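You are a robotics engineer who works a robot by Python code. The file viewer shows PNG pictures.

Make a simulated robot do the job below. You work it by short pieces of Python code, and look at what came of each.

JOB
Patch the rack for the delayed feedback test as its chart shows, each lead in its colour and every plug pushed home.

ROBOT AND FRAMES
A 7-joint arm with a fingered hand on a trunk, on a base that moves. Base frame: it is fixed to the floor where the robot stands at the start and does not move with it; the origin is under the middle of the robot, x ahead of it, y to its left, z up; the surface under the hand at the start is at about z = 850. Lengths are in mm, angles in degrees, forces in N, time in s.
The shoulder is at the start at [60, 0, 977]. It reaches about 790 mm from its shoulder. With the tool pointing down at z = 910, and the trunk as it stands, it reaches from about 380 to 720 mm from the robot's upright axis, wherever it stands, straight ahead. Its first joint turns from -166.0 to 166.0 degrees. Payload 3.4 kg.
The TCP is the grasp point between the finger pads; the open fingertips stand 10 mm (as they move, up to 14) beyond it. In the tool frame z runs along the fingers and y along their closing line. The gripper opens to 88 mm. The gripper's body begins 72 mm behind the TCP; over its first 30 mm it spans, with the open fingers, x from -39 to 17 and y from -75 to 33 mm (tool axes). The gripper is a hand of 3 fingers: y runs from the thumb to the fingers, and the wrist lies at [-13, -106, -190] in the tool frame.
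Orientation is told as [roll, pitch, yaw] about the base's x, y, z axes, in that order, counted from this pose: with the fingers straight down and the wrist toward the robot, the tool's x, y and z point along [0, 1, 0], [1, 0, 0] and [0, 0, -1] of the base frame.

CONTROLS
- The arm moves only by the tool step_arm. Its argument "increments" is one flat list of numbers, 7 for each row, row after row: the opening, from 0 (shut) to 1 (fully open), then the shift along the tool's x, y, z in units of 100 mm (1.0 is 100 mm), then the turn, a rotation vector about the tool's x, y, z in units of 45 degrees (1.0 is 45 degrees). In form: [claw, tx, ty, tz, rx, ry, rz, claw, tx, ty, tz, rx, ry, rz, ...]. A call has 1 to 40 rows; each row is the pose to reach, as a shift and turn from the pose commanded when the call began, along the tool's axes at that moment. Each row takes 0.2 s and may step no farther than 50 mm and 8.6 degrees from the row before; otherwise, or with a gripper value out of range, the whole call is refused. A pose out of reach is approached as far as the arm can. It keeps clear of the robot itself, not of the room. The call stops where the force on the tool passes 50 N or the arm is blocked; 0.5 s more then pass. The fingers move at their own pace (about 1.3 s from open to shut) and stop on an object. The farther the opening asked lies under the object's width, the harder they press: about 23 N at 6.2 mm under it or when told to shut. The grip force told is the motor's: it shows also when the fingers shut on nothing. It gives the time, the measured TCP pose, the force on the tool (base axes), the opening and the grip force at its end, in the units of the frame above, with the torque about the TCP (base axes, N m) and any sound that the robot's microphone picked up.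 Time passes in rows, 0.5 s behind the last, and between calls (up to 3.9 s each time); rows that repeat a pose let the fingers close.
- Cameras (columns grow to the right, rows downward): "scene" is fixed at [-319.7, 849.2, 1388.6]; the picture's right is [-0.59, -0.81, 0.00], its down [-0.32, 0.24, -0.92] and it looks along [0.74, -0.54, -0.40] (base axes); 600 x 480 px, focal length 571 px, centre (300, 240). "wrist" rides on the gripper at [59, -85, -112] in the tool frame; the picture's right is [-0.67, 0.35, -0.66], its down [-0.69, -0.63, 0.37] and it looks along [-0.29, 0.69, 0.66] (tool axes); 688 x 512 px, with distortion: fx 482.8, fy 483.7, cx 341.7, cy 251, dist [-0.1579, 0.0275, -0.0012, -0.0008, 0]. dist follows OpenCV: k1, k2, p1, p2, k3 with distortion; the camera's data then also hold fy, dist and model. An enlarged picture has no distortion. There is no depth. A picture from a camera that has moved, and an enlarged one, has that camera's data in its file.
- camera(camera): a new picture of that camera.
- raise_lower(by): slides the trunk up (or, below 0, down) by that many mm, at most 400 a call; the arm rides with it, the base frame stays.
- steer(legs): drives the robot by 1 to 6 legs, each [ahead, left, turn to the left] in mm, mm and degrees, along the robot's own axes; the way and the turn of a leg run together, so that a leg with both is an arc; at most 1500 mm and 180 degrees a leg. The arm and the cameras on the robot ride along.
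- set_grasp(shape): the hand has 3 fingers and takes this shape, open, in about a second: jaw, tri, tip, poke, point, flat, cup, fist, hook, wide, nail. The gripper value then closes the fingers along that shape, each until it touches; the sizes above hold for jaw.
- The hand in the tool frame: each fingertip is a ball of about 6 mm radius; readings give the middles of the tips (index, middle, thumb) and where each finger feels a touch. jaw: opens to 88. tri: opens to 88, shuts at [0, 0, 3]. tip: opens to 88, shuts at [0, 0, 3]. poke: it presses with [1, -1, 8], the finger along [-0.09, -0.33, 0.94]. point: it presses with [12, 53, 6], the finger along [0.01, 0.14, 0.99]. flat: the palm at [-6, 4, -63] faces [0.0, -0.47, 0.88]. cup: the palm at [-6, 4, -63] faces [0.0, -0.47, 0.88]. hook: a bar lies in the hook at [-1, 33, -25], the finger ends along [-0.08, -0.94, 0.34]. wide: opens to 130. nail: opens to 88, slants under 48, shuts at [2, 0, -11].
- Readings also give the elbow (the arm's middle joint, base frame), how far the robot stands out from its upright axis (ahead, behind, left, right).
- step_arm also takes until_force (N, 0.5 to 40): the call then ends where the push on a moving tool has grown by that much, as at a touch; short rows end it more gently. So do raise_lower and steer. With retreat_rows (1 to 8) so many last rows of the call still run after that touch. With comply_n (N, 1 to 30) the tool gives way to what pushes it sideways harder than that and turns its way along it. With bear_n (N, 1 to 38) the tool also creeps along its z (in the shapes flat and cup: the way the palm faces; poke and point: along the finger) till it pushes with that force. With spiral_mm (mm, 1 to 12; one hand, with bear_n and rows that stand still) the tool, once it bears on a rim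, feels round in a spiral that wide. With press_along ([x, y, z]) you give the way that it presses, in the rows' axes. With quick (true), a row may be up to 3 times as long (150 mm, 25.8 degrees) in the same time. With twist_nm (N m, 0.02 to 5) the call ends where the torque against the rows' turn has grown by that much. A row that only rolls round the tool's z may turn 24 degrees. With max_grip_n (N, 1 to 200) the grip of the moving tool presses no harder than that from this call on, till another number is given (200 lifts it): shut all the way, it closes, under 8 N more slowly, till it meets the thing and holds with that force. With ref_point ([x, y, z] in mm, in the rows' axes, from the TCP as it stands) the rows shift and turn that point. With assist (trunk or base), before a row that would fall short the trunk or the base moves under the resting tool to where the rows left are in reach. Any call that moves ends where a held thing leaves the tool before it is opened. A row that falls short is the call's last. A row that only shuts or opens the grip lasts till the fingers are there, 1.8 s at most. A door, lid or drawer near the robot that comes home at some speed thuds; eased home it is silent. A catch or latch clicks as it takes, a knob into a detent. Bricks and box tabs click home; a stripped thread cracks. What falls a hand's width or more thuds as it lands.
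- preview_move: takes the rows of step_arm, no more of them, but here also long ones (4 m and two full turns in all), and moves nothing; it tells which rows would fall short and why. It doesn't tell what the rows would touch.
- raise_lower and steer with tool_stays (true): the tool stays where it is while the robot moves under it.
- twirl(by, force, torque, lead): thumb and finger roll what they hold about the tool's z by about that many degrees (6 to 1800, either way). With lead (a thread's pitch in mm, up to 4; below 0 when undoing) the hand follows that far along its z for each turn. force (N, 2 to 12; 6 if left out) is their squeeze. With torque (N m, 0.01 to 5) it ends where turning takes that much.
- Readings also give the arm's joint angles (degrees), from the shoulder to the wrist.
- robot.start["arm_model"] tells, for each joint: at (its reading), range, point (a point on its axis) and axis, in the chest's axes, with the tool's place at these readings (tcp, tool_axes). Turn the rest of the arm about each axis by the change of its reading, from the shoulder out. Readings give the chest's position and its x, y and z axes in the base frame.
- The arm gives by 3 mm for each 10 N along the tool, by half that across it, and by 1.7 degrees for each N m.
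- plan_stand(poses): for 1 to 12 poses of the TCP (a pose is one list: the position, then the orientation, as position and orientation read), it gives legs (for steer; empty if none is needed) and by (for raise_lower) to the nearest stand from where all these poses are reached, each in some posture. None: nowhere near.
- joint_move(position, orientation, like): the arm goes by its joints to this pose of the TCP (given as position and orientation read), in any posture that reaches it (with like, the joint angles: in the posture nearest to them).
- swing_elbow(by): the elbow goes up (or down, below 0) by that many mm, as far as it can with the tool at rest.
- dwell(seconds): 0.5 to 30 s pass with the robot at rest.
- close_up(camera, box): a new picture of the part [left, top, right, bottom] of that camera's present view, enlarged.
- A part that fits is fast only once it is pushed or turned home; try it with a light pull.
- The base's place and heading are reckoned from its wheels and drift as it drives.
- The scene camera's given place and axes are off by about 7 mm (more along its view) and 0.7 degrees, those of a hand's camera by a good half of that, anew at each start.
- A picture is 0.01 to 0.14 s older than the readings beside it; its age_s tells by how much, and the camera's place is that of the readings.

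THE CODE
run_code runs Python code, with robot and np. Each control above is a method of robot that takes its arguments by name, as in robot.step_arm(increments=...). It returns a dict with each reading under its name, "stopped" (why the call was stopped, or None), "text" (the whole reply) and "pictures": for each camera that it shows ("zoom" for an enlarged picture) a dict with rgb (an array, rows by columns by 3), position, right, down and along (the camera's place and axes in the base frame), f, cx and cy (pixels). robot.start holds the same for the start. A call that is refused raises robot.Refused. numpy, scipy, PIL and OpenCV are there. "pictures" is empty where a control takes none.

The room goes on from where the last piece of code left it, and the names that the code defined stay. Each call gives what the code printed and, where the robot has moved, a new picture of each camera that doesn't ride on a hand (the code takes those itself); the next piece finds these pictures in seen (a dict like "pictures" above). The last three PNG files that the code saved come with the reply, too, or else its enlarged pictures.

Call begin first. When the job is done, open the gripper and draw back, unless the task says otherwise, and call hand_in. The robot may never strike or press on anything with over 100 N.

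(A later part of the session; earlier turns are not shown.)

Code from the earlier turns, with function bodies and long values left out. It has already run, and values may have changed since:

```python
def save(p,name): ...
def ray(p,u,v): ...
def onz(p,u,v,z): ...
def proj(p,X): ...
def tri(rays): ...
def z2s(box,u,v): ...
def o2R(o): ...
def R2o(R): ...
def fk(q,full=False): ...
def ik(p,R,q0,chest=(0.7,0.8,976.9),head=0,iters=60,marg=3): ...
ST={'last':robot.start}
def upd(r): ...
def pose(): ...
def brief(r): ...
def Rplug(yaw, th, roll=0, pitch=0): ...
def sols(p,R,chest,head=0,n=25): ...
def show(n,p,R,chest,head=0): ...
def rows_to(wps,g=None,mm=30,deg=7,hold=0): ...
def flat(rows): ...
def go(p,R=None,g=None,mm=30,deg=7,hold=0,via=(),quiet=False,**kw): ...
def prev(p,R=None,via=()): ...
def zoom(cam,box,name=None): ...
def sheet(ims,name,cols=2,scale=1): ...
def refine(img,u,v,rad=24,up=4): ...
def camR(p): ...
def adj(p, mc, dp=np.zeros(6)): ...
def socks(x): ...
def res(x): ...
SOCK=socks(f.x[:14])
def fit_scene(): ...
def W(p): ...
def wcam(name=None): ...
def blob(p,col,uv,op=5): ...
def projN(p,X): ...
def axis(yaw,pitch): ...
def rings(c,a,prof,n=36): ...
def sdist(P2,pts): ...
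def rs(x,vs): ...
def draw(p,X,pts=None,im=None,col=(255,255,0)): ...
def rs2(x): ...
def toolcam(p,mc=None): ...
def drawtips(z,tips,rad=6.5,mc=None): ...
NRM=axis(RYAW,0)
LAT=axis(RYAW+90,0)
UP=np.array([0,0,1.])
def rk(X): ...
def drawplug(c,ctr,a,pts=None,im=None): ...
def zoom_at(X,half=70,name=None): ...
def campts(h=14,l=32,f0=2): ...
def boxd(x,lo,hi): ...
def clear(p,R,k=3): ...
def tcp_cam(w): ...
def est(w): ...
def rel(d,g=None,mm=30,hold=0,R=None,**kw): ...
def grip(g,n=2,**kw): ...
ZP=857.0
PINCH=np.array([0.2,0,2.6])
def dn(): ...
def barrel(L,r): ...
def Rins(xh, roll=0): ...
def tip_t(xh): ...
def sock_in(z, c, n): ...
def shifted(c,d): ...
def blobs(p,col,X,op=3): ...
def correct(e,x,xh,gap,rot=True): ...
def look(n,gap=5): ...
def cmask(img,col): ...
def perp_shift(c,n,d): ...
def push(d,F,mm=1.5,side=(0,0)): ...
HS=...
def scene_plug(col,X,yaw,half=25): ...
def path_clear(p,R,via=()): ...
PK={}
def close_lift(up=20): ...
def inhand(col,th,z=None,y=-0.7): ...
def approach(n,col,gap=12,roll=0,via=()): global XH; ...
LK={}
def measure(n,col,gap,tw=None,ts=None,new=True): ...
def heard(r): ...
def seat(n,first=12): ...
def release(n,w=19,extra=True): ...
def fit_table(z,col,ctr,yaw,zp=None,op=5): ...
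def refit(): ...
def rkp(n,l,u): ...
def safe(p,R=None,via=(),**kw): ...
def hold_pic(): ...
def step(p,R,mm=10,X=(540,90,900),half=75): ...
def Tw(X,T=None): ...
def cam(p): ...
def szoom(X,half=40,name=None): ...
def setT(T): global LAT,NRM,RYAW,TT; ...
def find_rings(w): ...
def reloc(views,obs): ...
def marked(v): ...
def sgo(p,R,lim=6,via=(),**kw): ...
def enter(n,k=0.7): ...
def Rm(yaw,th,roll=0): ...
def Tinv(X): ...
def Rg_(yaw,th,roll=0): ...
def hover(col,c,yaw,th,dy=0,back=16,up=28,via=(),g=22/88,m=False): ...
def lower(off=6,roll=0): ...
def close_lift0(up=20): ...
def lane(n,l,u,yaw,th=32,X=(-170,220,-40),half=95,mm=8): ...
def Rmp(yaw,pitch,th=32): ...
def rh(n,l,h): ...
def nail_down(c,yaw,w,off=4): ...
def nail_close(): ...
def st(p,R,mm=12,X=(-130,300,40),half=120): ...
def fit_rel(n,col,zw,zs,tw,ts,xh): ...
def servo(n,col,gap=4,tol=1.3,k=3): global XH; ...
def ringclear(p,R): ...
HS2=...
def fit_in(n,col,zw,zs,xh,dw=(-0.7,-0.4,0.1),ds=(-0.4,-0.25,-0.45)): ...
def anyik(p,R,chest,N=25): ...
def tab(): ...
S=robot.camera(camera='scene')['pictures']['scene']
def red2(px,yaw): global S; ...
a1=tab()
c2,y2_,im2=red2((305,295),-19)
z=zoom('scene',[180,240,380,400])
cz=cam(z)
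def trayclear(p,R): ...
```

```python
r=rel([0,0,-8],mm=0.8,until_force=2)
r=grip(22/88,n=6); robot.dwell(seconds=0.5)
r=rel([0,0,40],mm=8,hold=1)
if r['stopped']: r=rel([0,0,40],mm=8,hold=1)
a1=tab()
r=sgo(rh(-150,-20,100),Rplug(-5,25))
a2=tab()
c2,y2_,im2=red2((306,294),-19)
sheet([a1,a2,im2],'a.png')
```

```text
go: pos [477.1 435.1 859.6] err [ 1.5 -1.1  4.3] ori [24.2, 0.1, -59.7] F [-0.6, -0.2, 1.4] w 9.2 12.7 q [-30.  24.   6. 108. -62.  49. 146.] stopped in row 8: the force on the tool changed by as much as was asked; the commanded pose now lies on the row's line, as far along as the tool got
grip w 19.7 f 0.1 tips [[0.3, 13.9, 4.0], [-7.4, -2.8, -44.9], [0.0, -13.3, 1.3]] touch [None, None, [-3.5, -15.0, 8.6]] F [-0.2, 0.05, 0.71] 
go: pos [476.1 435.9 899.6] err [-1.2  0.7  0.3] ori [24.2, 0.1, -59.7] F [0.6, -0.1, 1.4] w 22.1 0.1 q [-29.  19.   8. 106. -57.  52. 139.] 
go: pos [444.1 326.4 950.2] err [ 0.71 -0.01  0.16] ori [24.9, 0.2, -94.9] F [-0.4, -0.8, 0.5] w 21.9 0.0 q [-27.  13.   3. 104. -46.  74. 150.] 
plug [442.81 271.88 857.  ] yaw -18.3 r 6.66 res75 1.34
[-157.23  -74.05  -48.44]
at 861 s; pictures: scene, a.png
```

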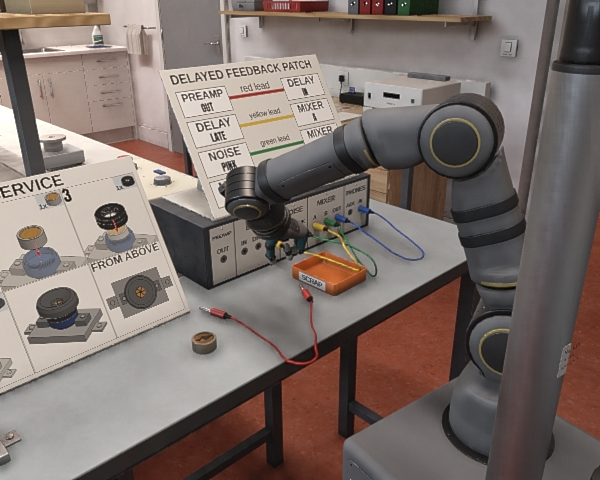

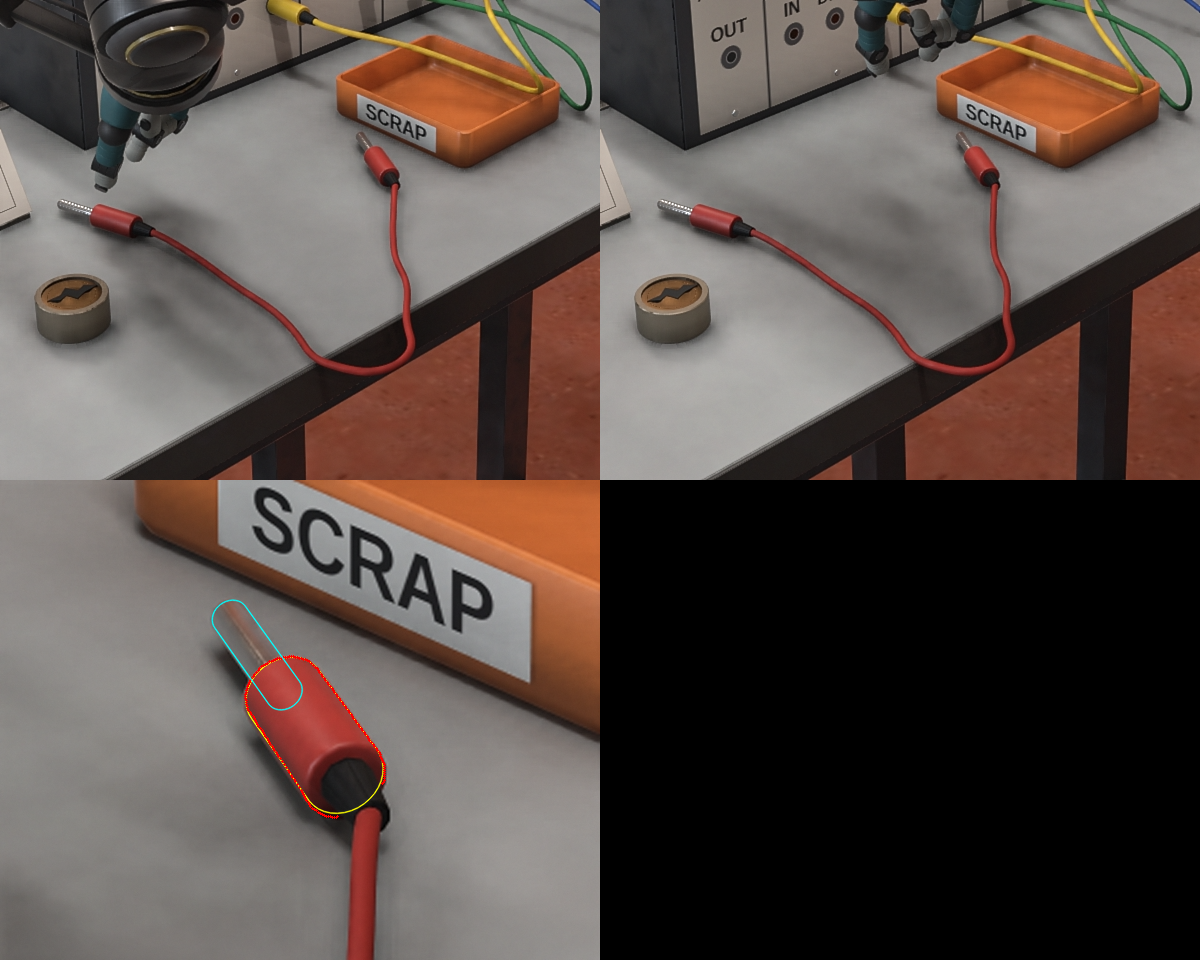

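```python
im=hover('red',c2,y2_,27,dy=-2,back=16,up=32,m=False,g=21/88)
print(rk(PK['c']),PK['yaw'],ST['last']['elbow'])
sheet([im,PK['w']['rgb']],'a.png')
```

```text
go: pos [427.8 278.3 890. ] err [0.18 1.38 1.  ] ori [26.9, -0.1, -110.4] F [1.0, 0.6, -0.3] w 21.1 0.1 q [-26.  18.  -1. 110. -46.  72. 167.] 
plug [442.43 270.35 857.  ] yaw -18.1 r 6.77 res75 0.46
[-157.8   -75.52  -48.44] -18.052415731293287 [130.8, 300.1, 1218.8]
at 862 s; pictures: scene, a.png
```

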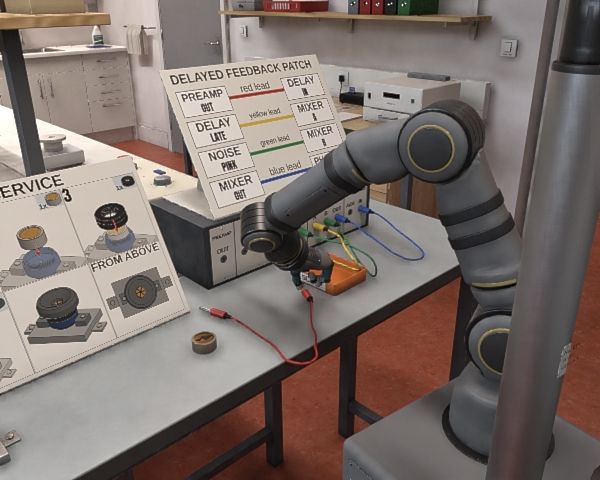

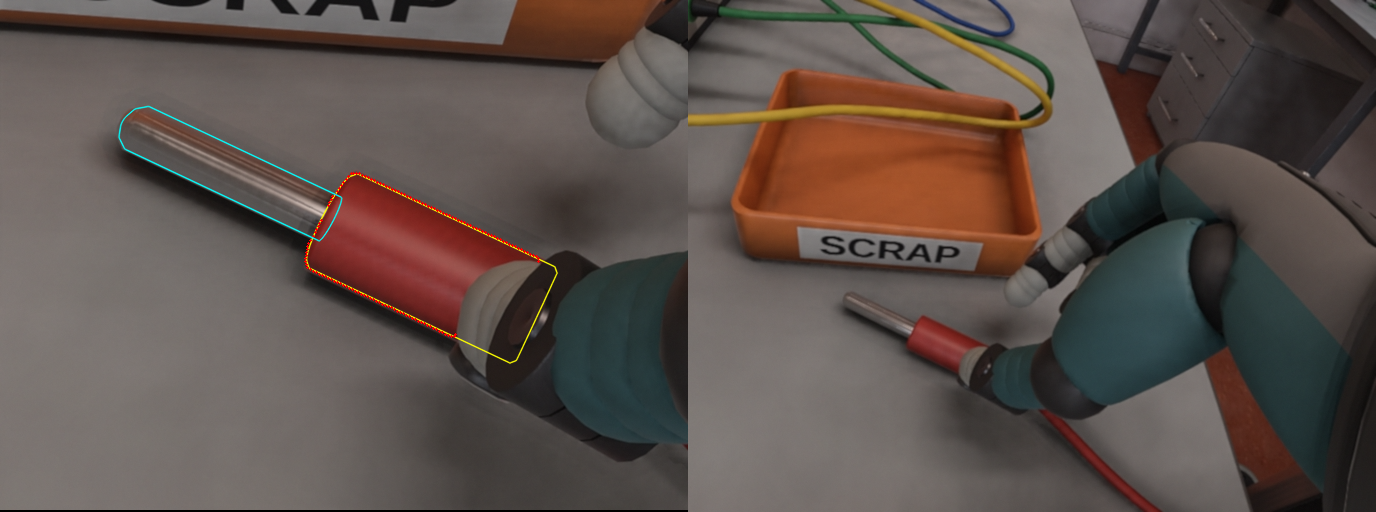

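```python
PK['dy']=0
R=Rplug(PK['yaw'],27); tg=PK['c']-axis(PK['yaw'],0)*6-R@PINCH-[0,0,3]; print(trayclear(tg,R))
t=robot.preview_move(increments=flat(rows_to([(tg+[0,0,30],R),(tg,R)])))['text']; print(t[:200]); assert 'every row is in reach' in t
ims=lower(off=6)
w=wcam(); p,R=tcp_cam(w); a=axis(PK['yaw'],0); rt=np.cross(a,UP)
d=p+R@np.array([0,-1,2.5])-PK['c']; print('along,right',d@a,d@rt)
sheet(ims,'a.png')
```

```text
[(4.4, 'idx25'), (4.8, 'idx3'), (7.8, 'idx2')]
every row is in reach
fingertips at the last pose, as now bent (base frame): [[431.0, 255.0, 853.0], [412.0, 281.0, 889.0], [441.0, 287.0, 853.0]]
go: pos [433.6 271.5 860.2] err [ 1.1 -2.3  0.4] ori [27.0, -0.1, -108.2] F [0.1, 0.1, 1.1] w 21.1 0.1 q [-25.  22.  -2. 112. -48.  67. 168.] stopped in row 13: the force on the tool changed by as much as was asked; the commanded pose now lies on the row's line, as far along as the tool got
tips [[0.0, 16.0, 2.6], [-7.3, -3.3, -39.6], [-0.3, -16.6, 2.2]] touch [None, None, [-5.5, -19.0, 9.8]]
tip heights [857.9, 892.1, 858.0] [848.8]
along,right -7.505461268403257 -0.8393694425176774
at 867 s; pictures: scene, a.png
```

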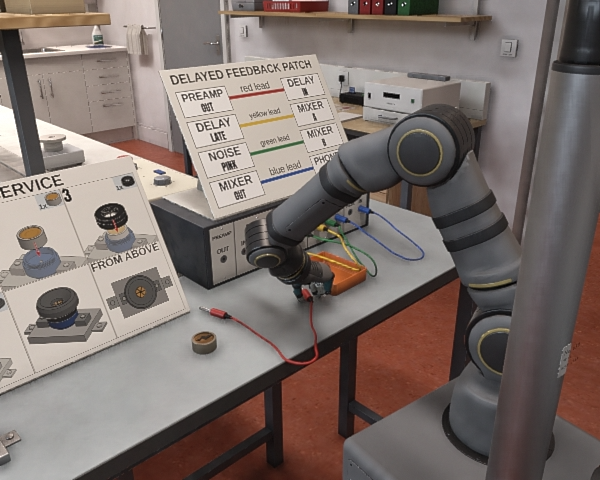

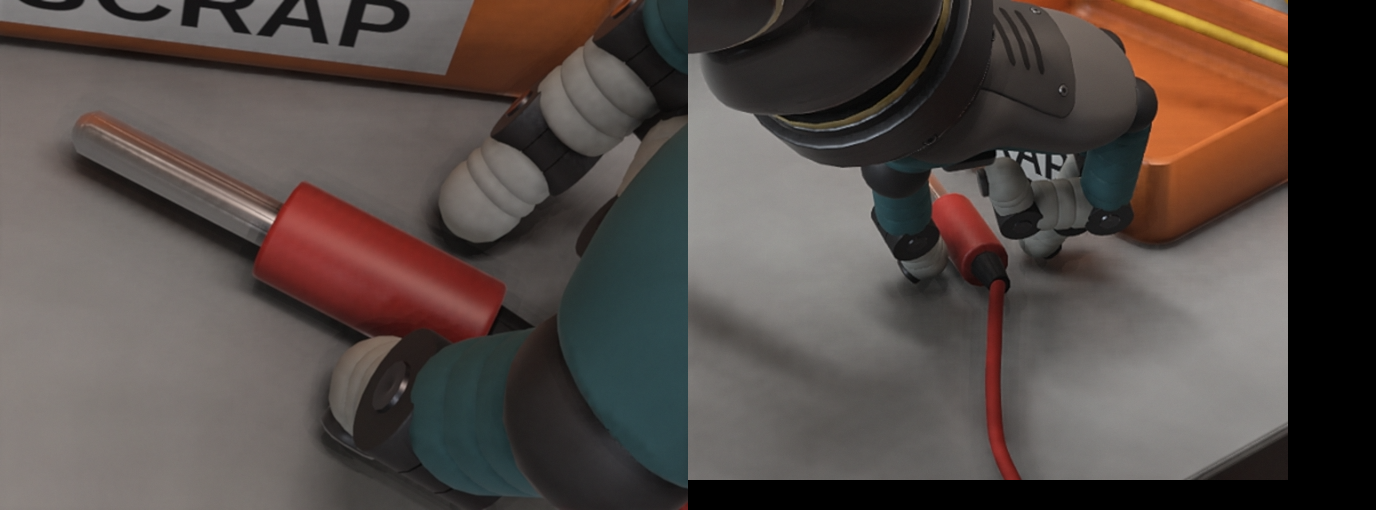

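```python
r=grip(0,n=6,max_grip_n=8,bear_n=3,press_along=dn())
r=rel([0,0,15],mm=5,hold=1); print(r['fingertips'],r.get('touch')); assert not r['stopped']
r=grip(0,n=4,max_grip_n=200)
XH,im=inhand('red',27)
Ri=Rins(XH,0)
r=sgo(rh(-120,-58,45),Rplug(-5,27),mm=4,deg=3,hold=1); a1=tab()
r=sgo(rh(-85,-52,56),Ri,mm=4,deg=3,hold=1); print(r['fingertips'],r.get('touch'))
XH,im2=inhand('red',27)
sheet([im,a1,im2,tab()],'a.png')
```

```text
grip w 9.5 f 8.2 tips [[1.6, 9.2, 3.6], [-7.4, -1.7, -49.1], [1.4, -11.9, 2.1]] touch [[1.9, 6.3, 4.5], None, [-0.9, -9.2, 3.6]] F [-0.01, 0.46, 2.76] 
go: pos [432.7 271.3 873.8] err [ 0.5 -0.7 -2.3] ori [26.8, -0.3, -108.2] F [0.6, -0.1, -0.6] w 9.5 3.4 q [-25.  20.  -2. 111. -48.  68. 167.] 
[[0.9, 9.7, 3.7], [-7.2, -1.6, -47.1], [0.3, -13.0, 2.0]] [[1.8, 6.1, 3.6], None, [0.4, -8.2, 3.3]]
grip w 8.8 f 10.0 tips [[0.8, 9.4, 3.5], [-6.5, -2.1, -49.6], [1.1, -11.6, 1.8]] touch [[0.6, 5.7, 3.8], None, [-0.3, -7.5, 2.4]] F [0.03, 0.22, -0.27] 
inhand [ 6.16 -0.7   4.92  4.23 24.69  1.  ]
go: pos [477.2 293.4 895.5] err [-0.6   1.05  0.46] ori [27.2, -0.2, -95.1] F [0.2, -0.1, -0.7] w 8.7 10.5 q [-24.  20.  -1. 106. -52.  63. 156.] 
go: pos [512.8 302.6 906. ] err [ 0.99  0.02 -0.04] ori [24.9, 0.5, -79.1] F [0.0, 0.6, 0.5] w 8.7 10.8 q [-20.  20.  -0. 103. -53.  53. 139.] 
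[[0.8, 9.4, 3.5], [-6.5, -2.1, -49.6], [1.1, -11.6, 1.8]] [[1.1, 5.8, 4.1], None, [-0.1, -8.9, 3.1]]
inhand [ 6.03 -0.7   4.98  4.05 24.58  1.01]
at 877 s; pictures: scene, a.png
```

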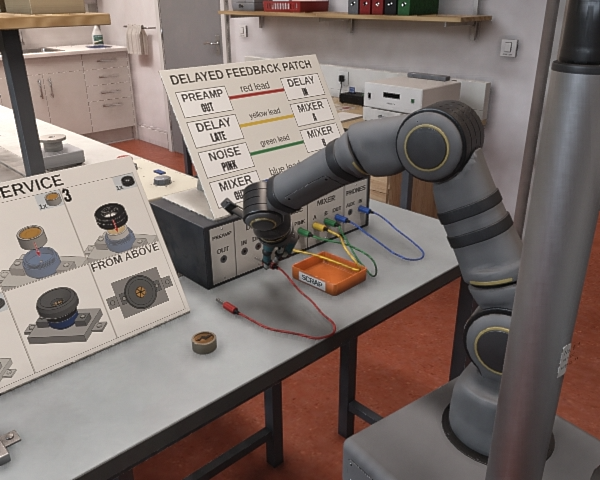

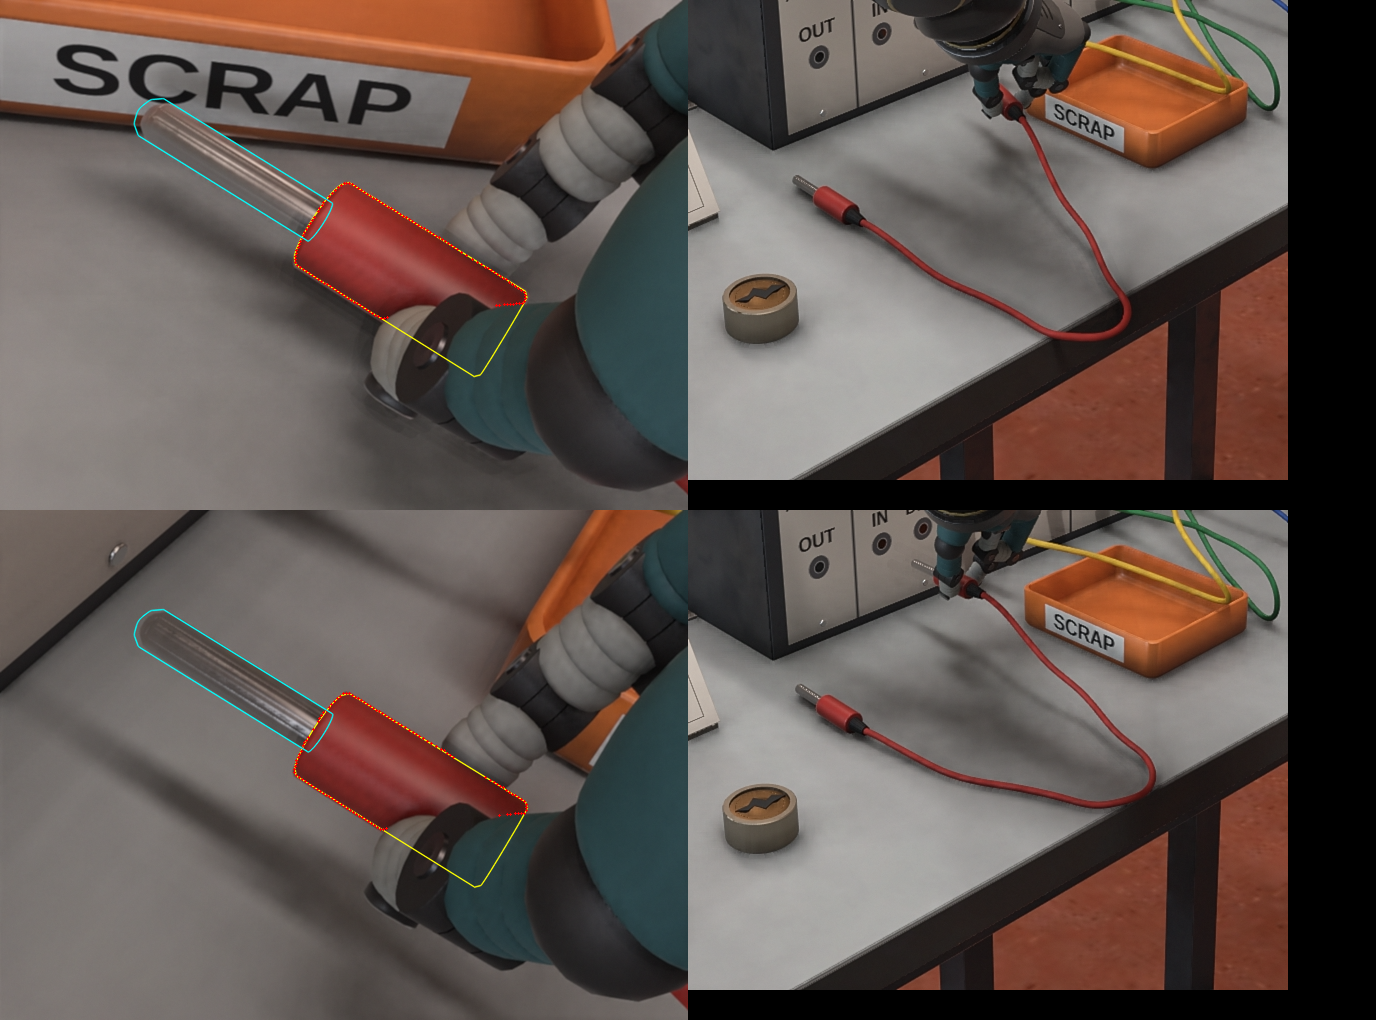

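```python
n='D_IN'; Ri=Rins(XH,0); tg=SOCK[n]-NRM*10-Ri@tip_t(XH)
print('clear at home',clear(tg+NRM*40,Ri), rk(tg))
r=sgo(tg,Ri,mm=5,hold=2)
measure(n,'red',10)
```

```text
clear at home [(11.2, 'idx'), (11.3, 'idx2'), (12.3, 'th1')] [-61.5  -53.24   2.01]
go: pos [534.3 303.7 907.4] err [-0.99 -0.51 -0.05] ori [24.5, 0.2, -78.9] F [0.3, -0.3, 0.2] w 8.8 10.2 q [-20.  24.  -0.  97. -52.  54. 136.] 
socket offsets wrist [-1.16 -0.31 -0.49] scene [0.28 0.3  0.2 ]
tip-socket (ahead,left,up) [-7.58 -2.48 -3.37] yaw err 1.1 pitch 0.2 depth 4.1 r 6.74 inhand [ 5.57  0.14  6.14  3.25 24.29]
at 879 s; pictures: scene, a.png
```

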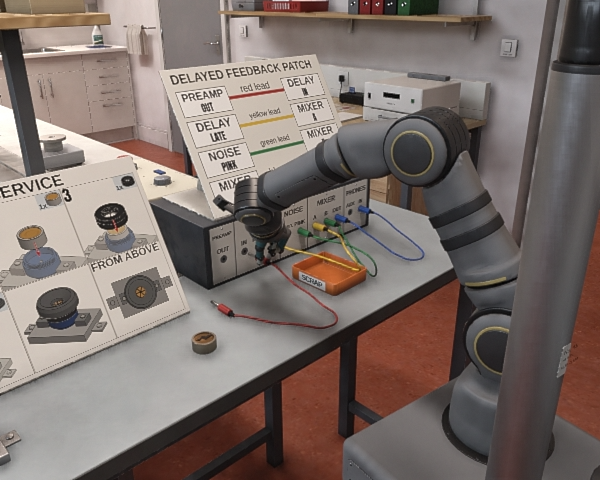

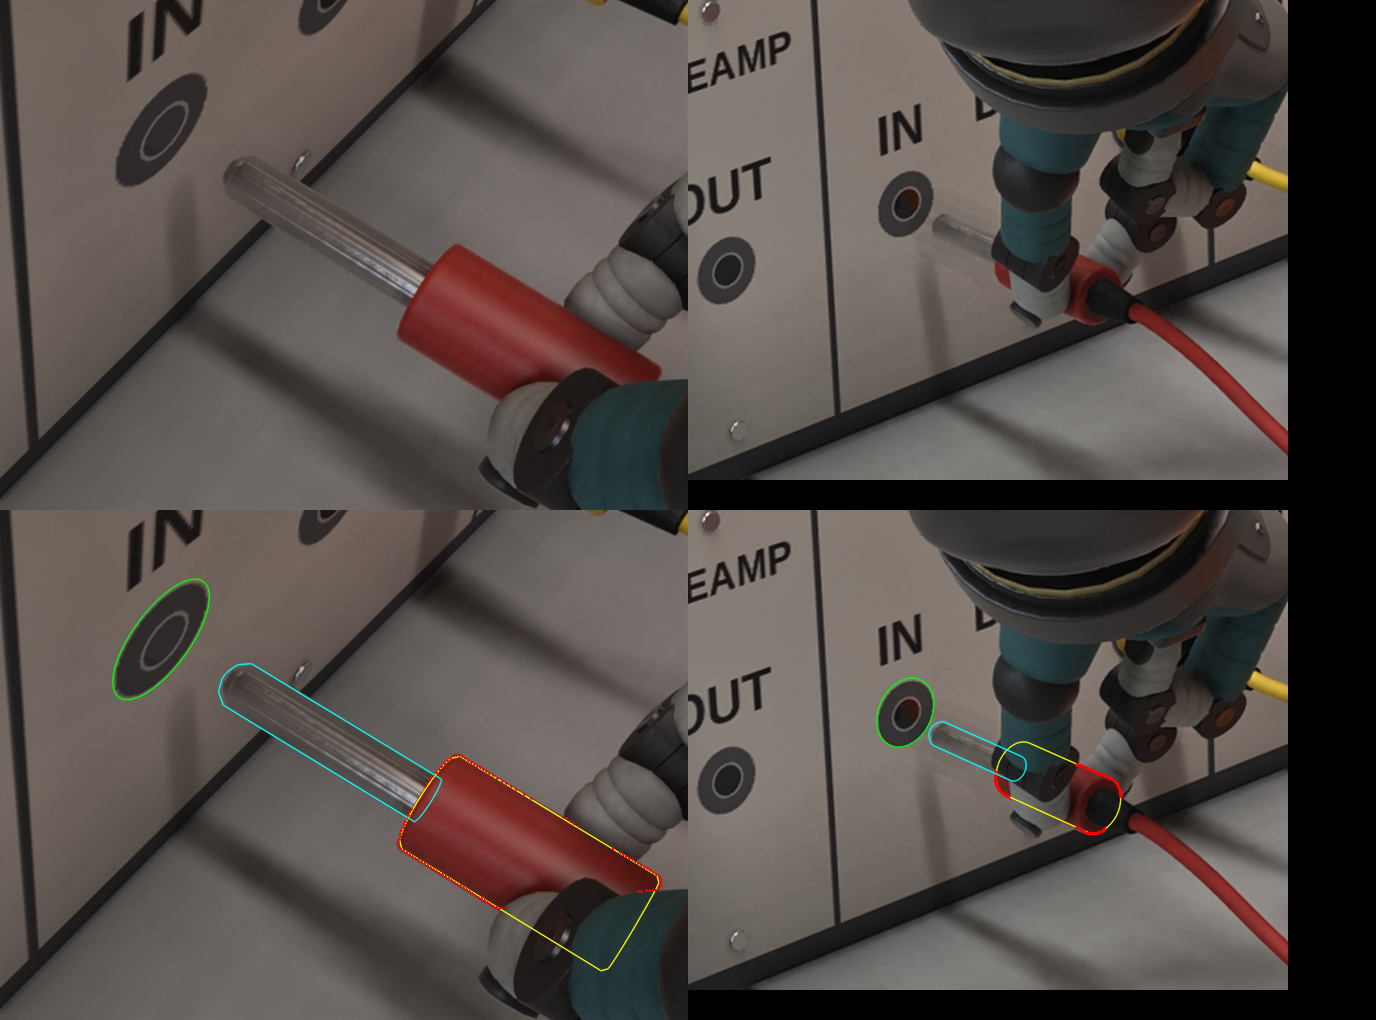

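```python
def step(n,col,gap):
    global XH
    e,x=LK['e'],LK['x']; assert abs(x[5])<8 and np.hypot(e[1],e[2])<9
    XH=LK['xn']
    r=rel((-gap-e[0])*NRM-e[1]*LAT-e[2]*UP,mm=2,hold=2,until_force=2.5)
    measure(n,col,gap)
step(n,'red',3.5)
```

```text
go: pos [538.2 307.6 910.6] err [ 0.16  0.94 -0.17] ori [24.6, 0.1, -78.9] F [-0.2, 0.9, 0.6] w 8.8 10.4 q [-20.  25.   0.  95. -52.  55. 136.] 
socket offsets wrist [-1.41  0.54 -1.08] scene [-0.2   0.12 -0.52]
tip-socket (ahead,left,up) [-3.97  1.32  1.11] yaw err 1.3 pitch 0.1 depth 2.5 r 6.70 inhand [ 5.6   0.12  6.01  3.04 24.45]
at 880 s; pictures: scene, a.png
```

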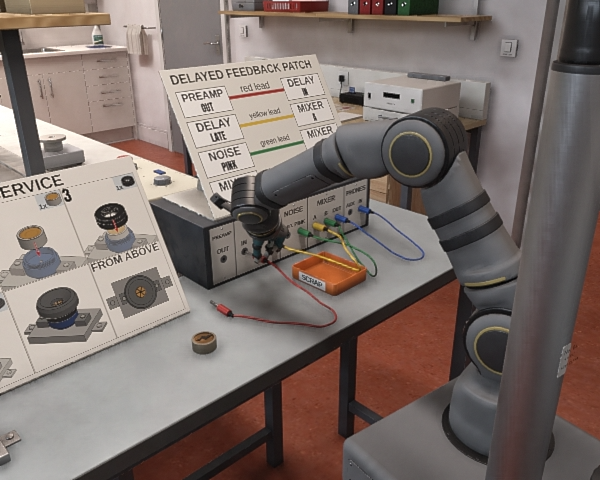

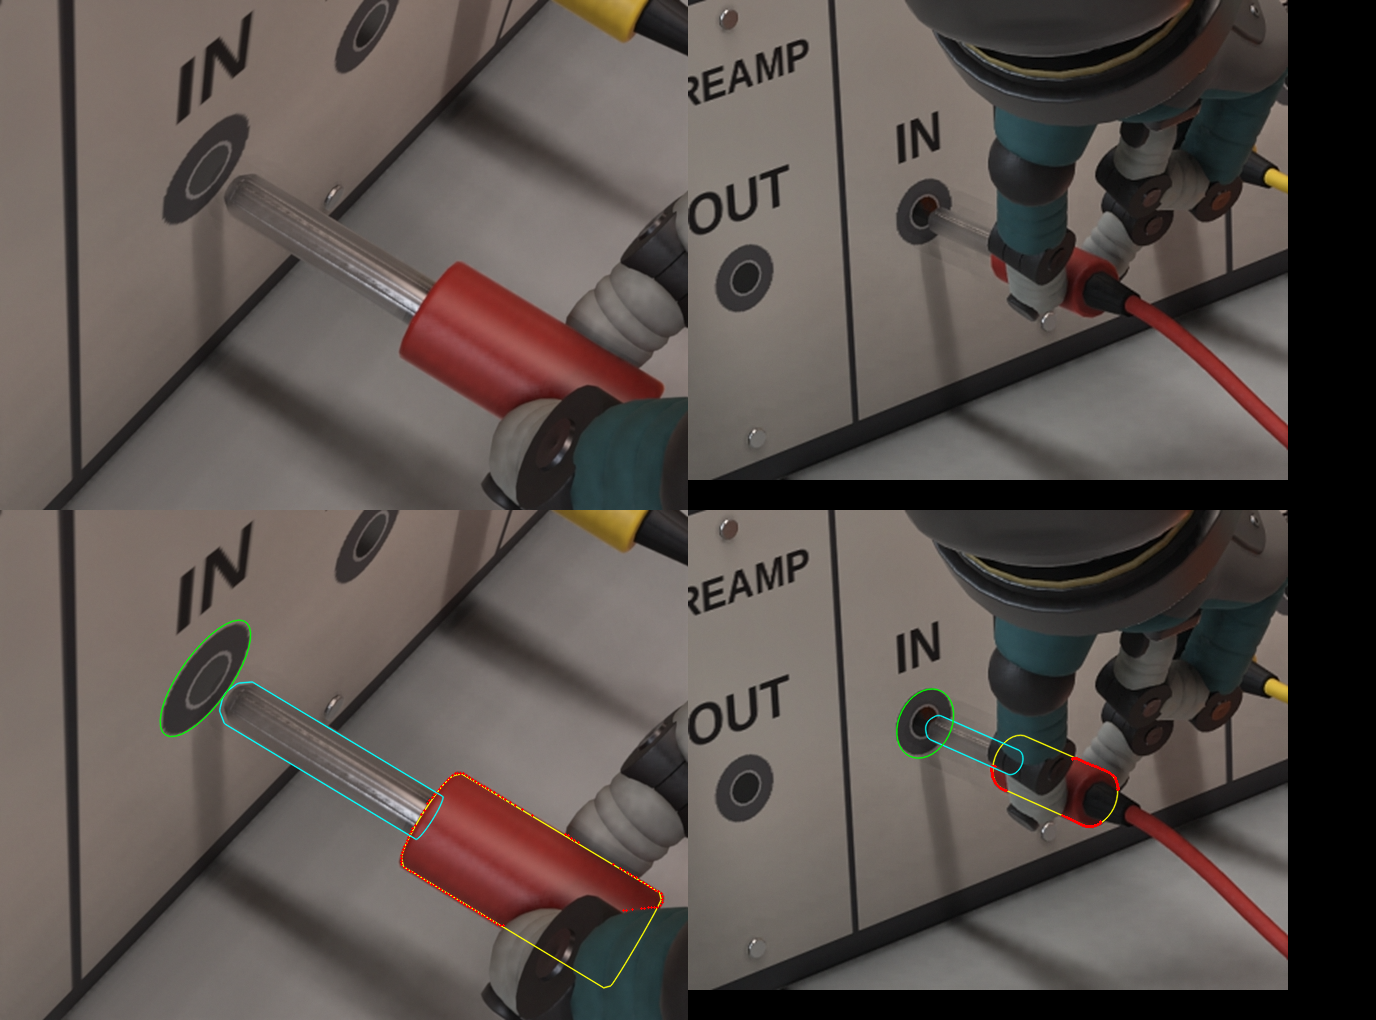

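```python
XH=LK['xn']; e=LK['e']
rel(-LAT*e[1]*0.8-UP*e[2]*0.8,quiet=True,hold=2)
r=push(-e[0]+12,4,mm=1.0); print(r['fingertips'],r.get('touch'))
zw,zs=look(n,-10); x,ims=fit_in(n,'red',zw,zs,XH,dw=(-1.2,0.1,-0.8),ds=(0,0.2,-0.2)); sheet(ims,'a.png')
```

```text
moved [15.26  2.05  0.3 ] F(n,l,u) [-2.57  1.22 -0.9 ] tcp rk [-41.92 -50.62   4.26] grip 9.7 21.0 None
[[-0.2, 9.7, 2.6], [-6.5, -2.1, -49.6], [0.2, -11.2, 1.7]] [[-0.6, 6.6, 4.5], None, [0.2, -6.6, 2.1]]
depth 10.1 yaw err 1.8 pitch -1.2 shift [-0.08 -0.29  0.42] r 6.77 centre [-33.84 -53.13   0.7 ]
at 885 s; pictures: scene, a.png
```

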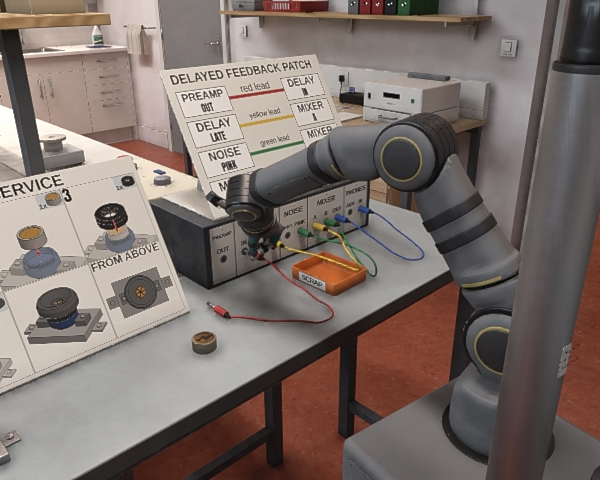

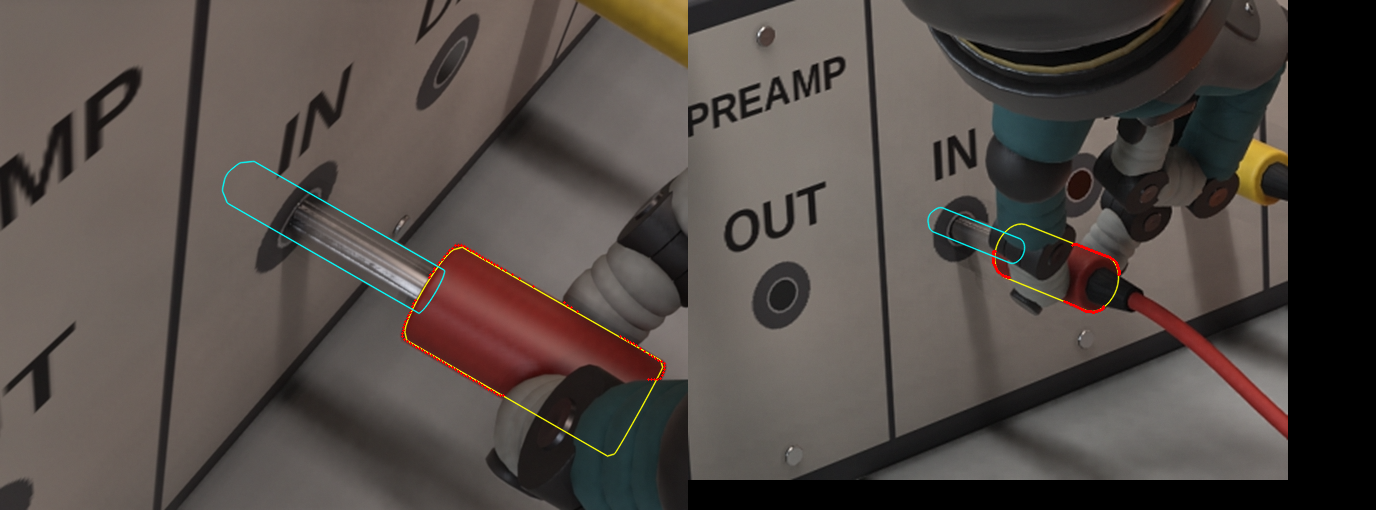

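```python
r=push(8,6.5,mm=0.8,side=(0.3,-1.2)); print(r['fingertips'],r.get('touch'))
zw,zs=look(n,-12); x,ims=fit_in(n,'red',zw,zs,XH,dw=(-1.2,0.1,-0.8),ds=(0,0.2,-0.2)); sheet(ims,'a.png')
```

```text
moved [ 5.97 -1.44  0.4 ] F(n,l,u) [-4.07  0.5   0.4 ] tcp rk [-35.95 -52.06   4.66] grip 7.9 23.0 None
[[1.9, 9.2, 2.9], [-6.5, -2.1, -49.6], [0.6, -9.4, 1.7]] [[0.7, 6.9, 4.0], None, [0.4, -7.2, 1.5]]
depth 16.8 yaw err 2.3 pitch 1.0 shift [-0.02 -0.28  0.07] r 6.74 centre [-27.19 -53.15  -0.46]
at 887 s; pictures: scene, a.png
```

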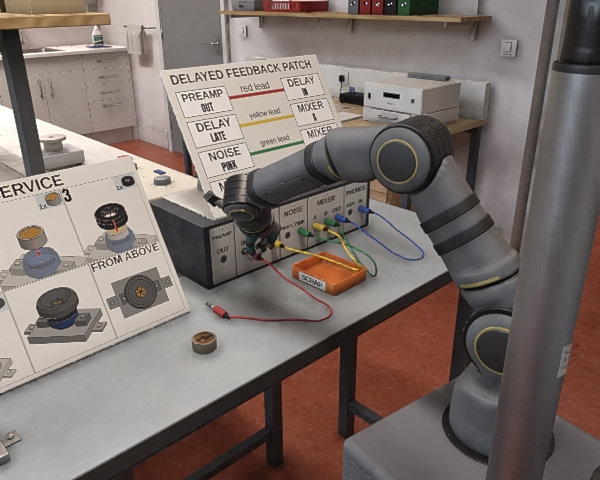

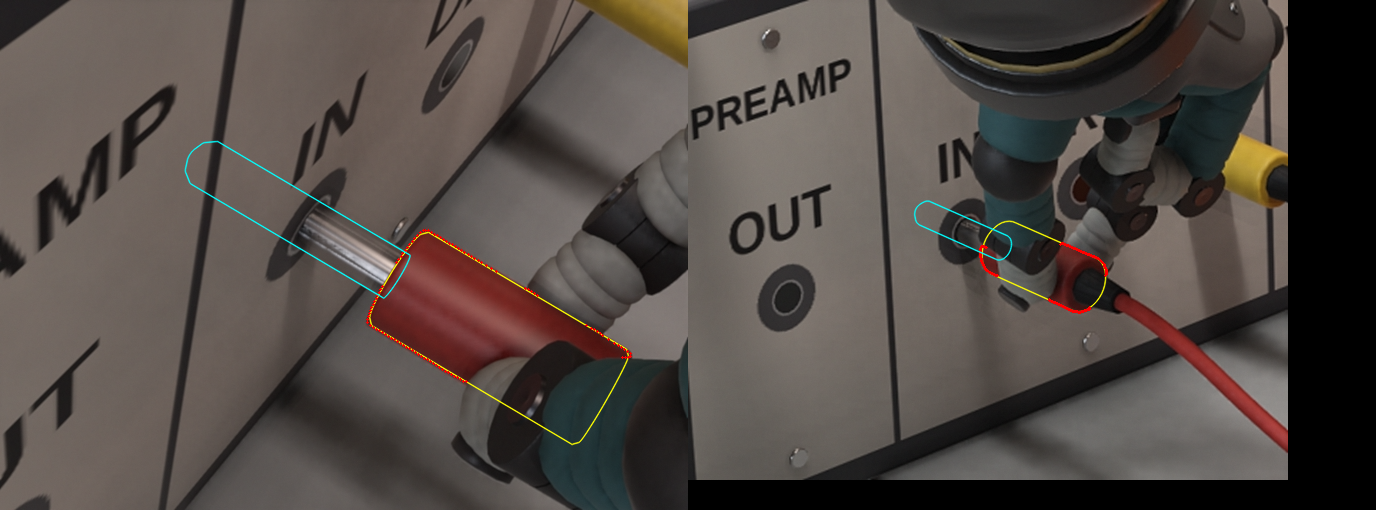

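```python
def regrip(n,col,du=-3.2,dn_=0,dl=0):
    Fn=-np.array(ST['last']['force'])@NRM
    rel(-NRM*max(0,min(3,Fn*0.3)),mm=1,quiet=True,hold=1)
    r=grip(18/88,n=6)
    w=wcam(); p,R=tcp_cam(w); print('open at',rk(p))
    r=rel(UP*du+NRM*dn_+LAT*dl,mm=1.2,hold=2,until_force=3,quiet=True)
    if r['stopped'] and 'held' in r['stopped']: r=rel(UP*du+NRM*dn_+LAT*dl,mm=1.2,hold=2,until_force=3,quiet=True)
    w=wcam(); p,R=tcp_cam(w); print('now at',rk(p))
    r=grip(0,n=5,max_grip_n=6)
    zw,zs=look(n,-12); x,ims=fit_in(n,col,zw,zs,np.r_[np.array([0.5,0,1.5])+axis(0,24)*6,0,24],dw=(-1.2,0.1,-0.8),ds=(0,0.2,-0.2)); sheet(ims,'a.png')
regrip(n,'red',du=-3.2,dl=0.5)
```

```text
grip w 17.8 f 0.0 tips [[1.4, 14.2, 3.8], [-7.7, -2.9, -39.7], [0.8, -16.0, 2.5]] touch None F [-0.76, -0.14, -0.07] 
open at [-34.35 -51.95   3.25]
now at [-33.7  -51.47  -1.24]
grip w 7.3 f 5.7 tips [[0.6, 9.8, 4.3], [-8.1, -3.1, -44.8], [0.1, -11.8, 2.7]] touch [[0.9, 4.8, 2.9], None, [0.9, -7.3, 0.5]] F [0.04, -0.01, 0.07] 
depth 16.7 yaw err 0.3 pitch -0.2 shift [ 0.72  0.78 -0.  ] r 6.73 centre [-27.29 -52.21   0.11]
at 893 s; pictures: scene, a.png
```

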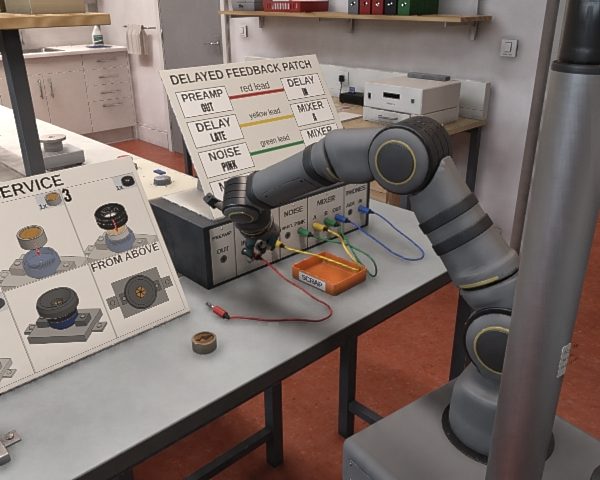

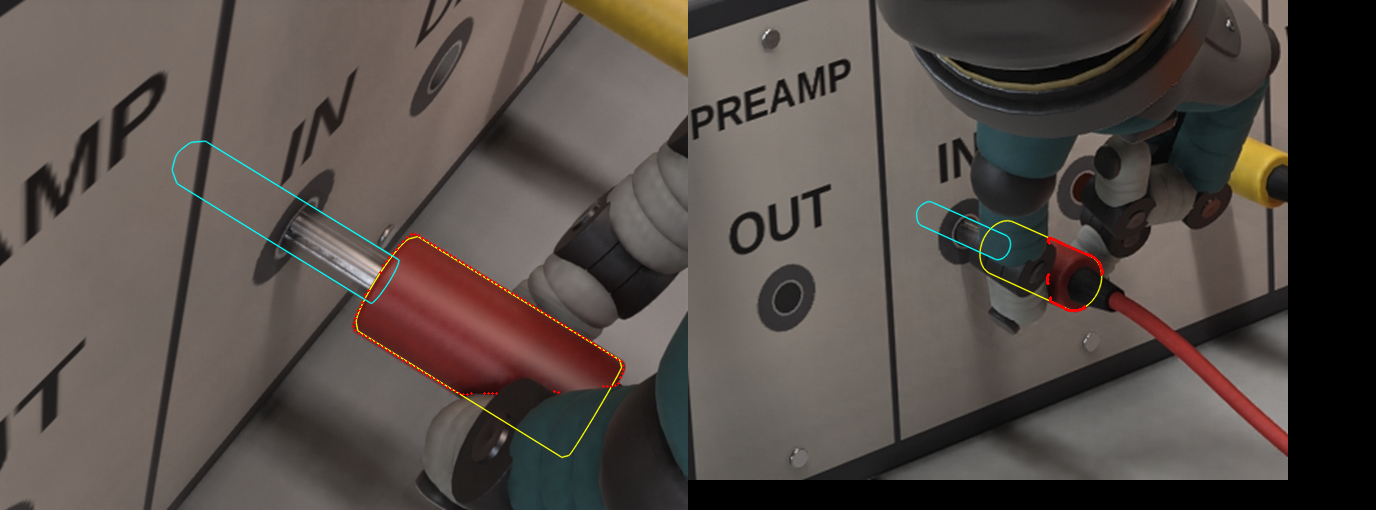

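```python
def home(n,first=15):
    r=grip(0,n=4,max_grip_n=12); r=grip(0,n=4,max_grip_n=200)
    H=[]
    for d,F in ((first,16),(5,7),(3,5),(2,4)):
        r=push(d,F,mm=0.7); H+=heard(r); print('   ',r['fingertips'],r.get('touch'),clear(*pose())[0])
        Fn=-np.array(r['force'])@NRM
        if H or Fn>19 or abs(rk(pose()[0])[2])>4 or clear(*pose())[0][0]<4: break
    print(H)
    zw,zs=look(n,-15); sheet([zw['rgb'],zs['rgb']],'a.png')
home(n)
```

```text
grip w 6.8 f 11.7 tips [[2.2, 8.5, 4.0], [-8.2, -0.9, -49.4], [-0.5, -10.7, 2.2]] touch [[3.4, 6.1, 3.3], None, [1.1, -7.1, 0.4]] F [-0.43, -0.02, -0.04] 
grip w 4.9 f 10.6 tips [[-0.1, 7.4, 3.5], [-7.1, -2.6, -49.9], [-0.5, -10.7, 2.2]] touch [[1.1, 5.5, 1.8], None, [1.7, -6.9, 0.8]] F [-0.91, 0.08, -0.15] 
go: pos [565.2 310.4 902.4] err [-10.99  -0.93  -1.8 ] ori [23.9, 0.0, -79.6] F [-6.1, -0.2, -0.4] w 4.9 23.5 q [-19.  31.  -0.  87. -50.  56. 133.] stopped in row 16: the force on the tool changed by as much as was asked; the commanded pose now lies on the row's line, as far along as the tool got
moved [ 3.98  0.42 -1.8 ] F(n,l,u) [-6.08  0.55 -0.4 ] tcp rk [-31.05 -50.75  -3.04] grip 4.9 23.5 None
    [[0.4, 7.8, 2.4], [-7.4, -1.4, -49.7], [-2.1, -9.6, 2.2]] [[1.9, 6.0, 0.5], None, [-1.4, -5.8, -0.8]] (20.9, 'idx')
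go: pos [565.6 310.5 902.1] err [-4.56 -0.51 -0.3 ] ori [24.3, -0.3, -79.5] F [-7.5, 0.1, -0.8] w 4.9 23.0 q [-19.  31.  -0.  87. -50.  56. 133.] stopped in row 8: the force on the tool changed by as much as was asked; the commanded pose now lies on the row's line, as far along as the tool got
moved [ 0.41  0.05 -0.3 ] F(n,l,u) [-7.43  1.01 -0.8 ] tcp rk [-30.64 -50.7   -3.34] grip 4.9 23.0 None
    [[0.4, 7.8, 2.4], [-7.4, -1.4, -49.7], [-2.1, -9.6, 2.2]] [[2.1, 6.0, 0.6], None, [-2.9, -6.2, -2.0]] (20.4, 'idx')
moved [ 0.65 -0.48  1.2 ] F(n,l,u) [-11.75   1.14   0.3 ] tcp rk [-30.   -51.18  -2.14] grip 4.9 23.0 None
    [[0.4, 7.8, 2.4], [-7.4, -1.4, -49.7], [-3.0, -8.8, 2.8]] [[1.8, 6.3, 0.8], None, [-1.8, -5.7, -2.0]] (19.8, 'idx')
moved [ 0.73  1.02 -1.1 ] F(n,l,u) [-14.01   0.81  -0.4 ] tcp rk [-29.27 -50.16  -3.24] grip 4.9 22.9 None
    [[0.4, 7.8, 2.4], [-7.4, -1.4, -49.7], [-2.6, -7.8, 1.2]] [[1.6, 5.9, 1.0], None, [-3.6, -6.0, -1.4]] (19.1, 'idx')
[]
at 903 s; pictures: scene, a.png
```

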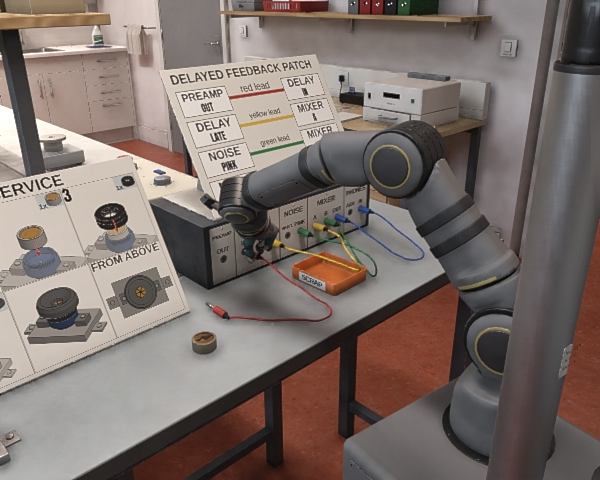

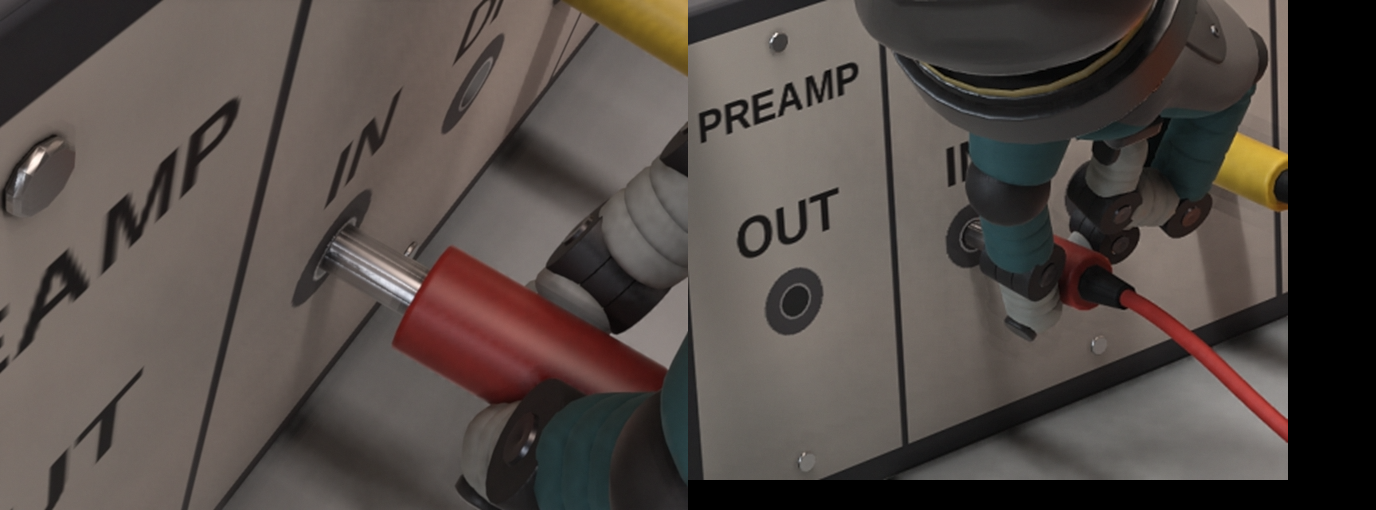

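```python
x,ims=fit_in(n,'red',*look(n,-12),np.r_[np.array([0.5,0,0])+axis(0,24)*3,0,24],dw=(-1.2,0.1,-0.8),ds=(0,0.2,-0.2))
regrip(n,'red',du=3.2,dn_=-2.5,dl=-0.7)
```

```text
depth 16.7 yaw err 1.5 pitch -1.7 shift [-0.8  -0.43 -0.42] r 6.76 centre [-27.26 -52.76   0.8 ]
grip w 18.4 f 0.1 tips [[0.8, 14.7, 2.4], [-7.0, -3.0, -40.7], [-0.2, -15.6, 3.5]] touch None F [-0.82, -0.04, -0.56] 
open at [-29.47 -50.93  -4.67]
now at [-28.69 -52.04   2.05]
grip w 9.9 f 5.9 tips [[0.2, 11.5, 3.1], [-7.0, -1.7, -46.6], [-0.2, -10.5, 2.9]] touch [[1.3, 7.0, 4.2], None, [-0.3, -7.1, 1.9]] F [-0.2, 0.64, 0.07] 
depth 17.3 yaw err 1.4 pitch 0.4 shift [ 1.02 -0.4   0.39] r 6.73 centre [-26.74 -52.7   -0.18]
at 910 s; pictures: scene, a.png
```

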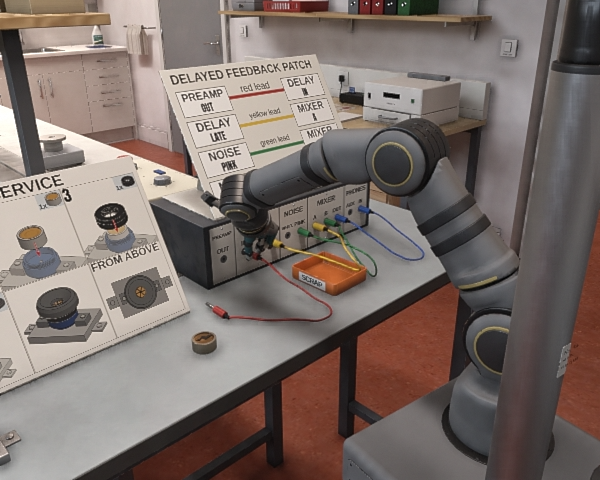

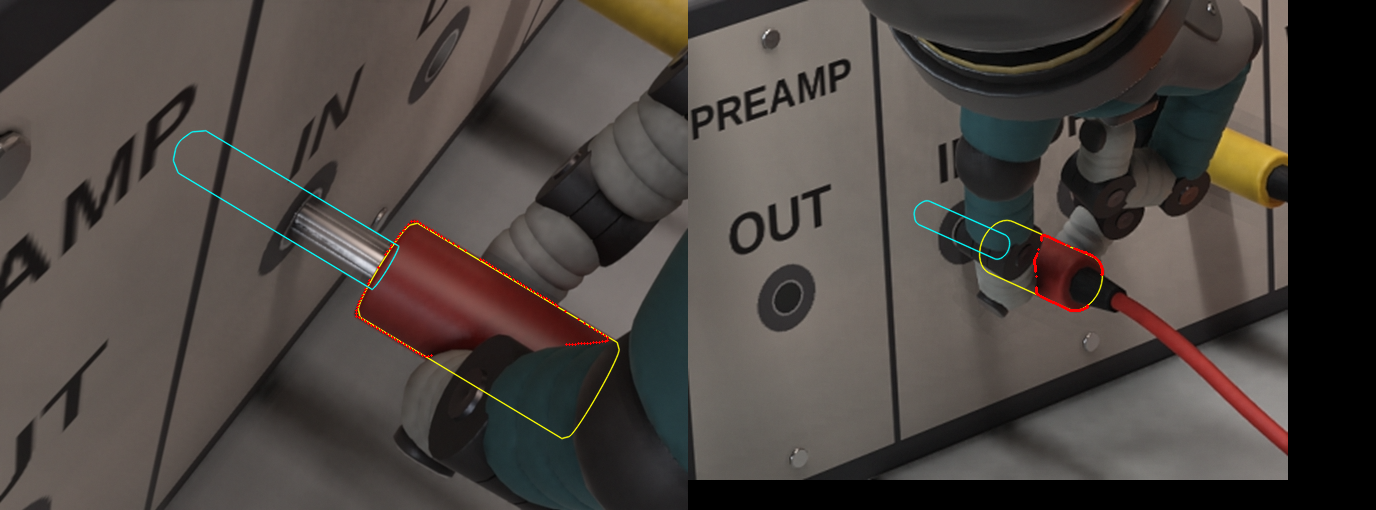

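```python
regrip(n,'red',du=-1.3,dn_=-5,dl=0.5)
```

```text
grip w 15.4 f 0.1 tips [[0.0, 13.8, 4.1], [-7.2, -3.2, -39.4], [0.0, -15.2, 2.6]] touch None F [0.1, 0.11, -0.1] 
open at [-28.77 -51.83   1.95]
now at [-32.77 -51.94   0.55]
grip w 5.7 f 6.0 tips [[0.4, 10.2, 4.3], [-6.4, -3.0, -47.6], [-0.4, -10.9, 3.2]] touch [[1.2, 6.9, 3.4], None, [-0.2, -7.7, 1.9]] F [-0.45, 0.1, 0.14] 
depth 17.6 yaw err 2.1 pitch 0.9 shift [ 1.   -0.15  0.65] r 6.72 centre [-26.39 -53.01  -0.43]
at 916 s; pictures: scene, a.png
```

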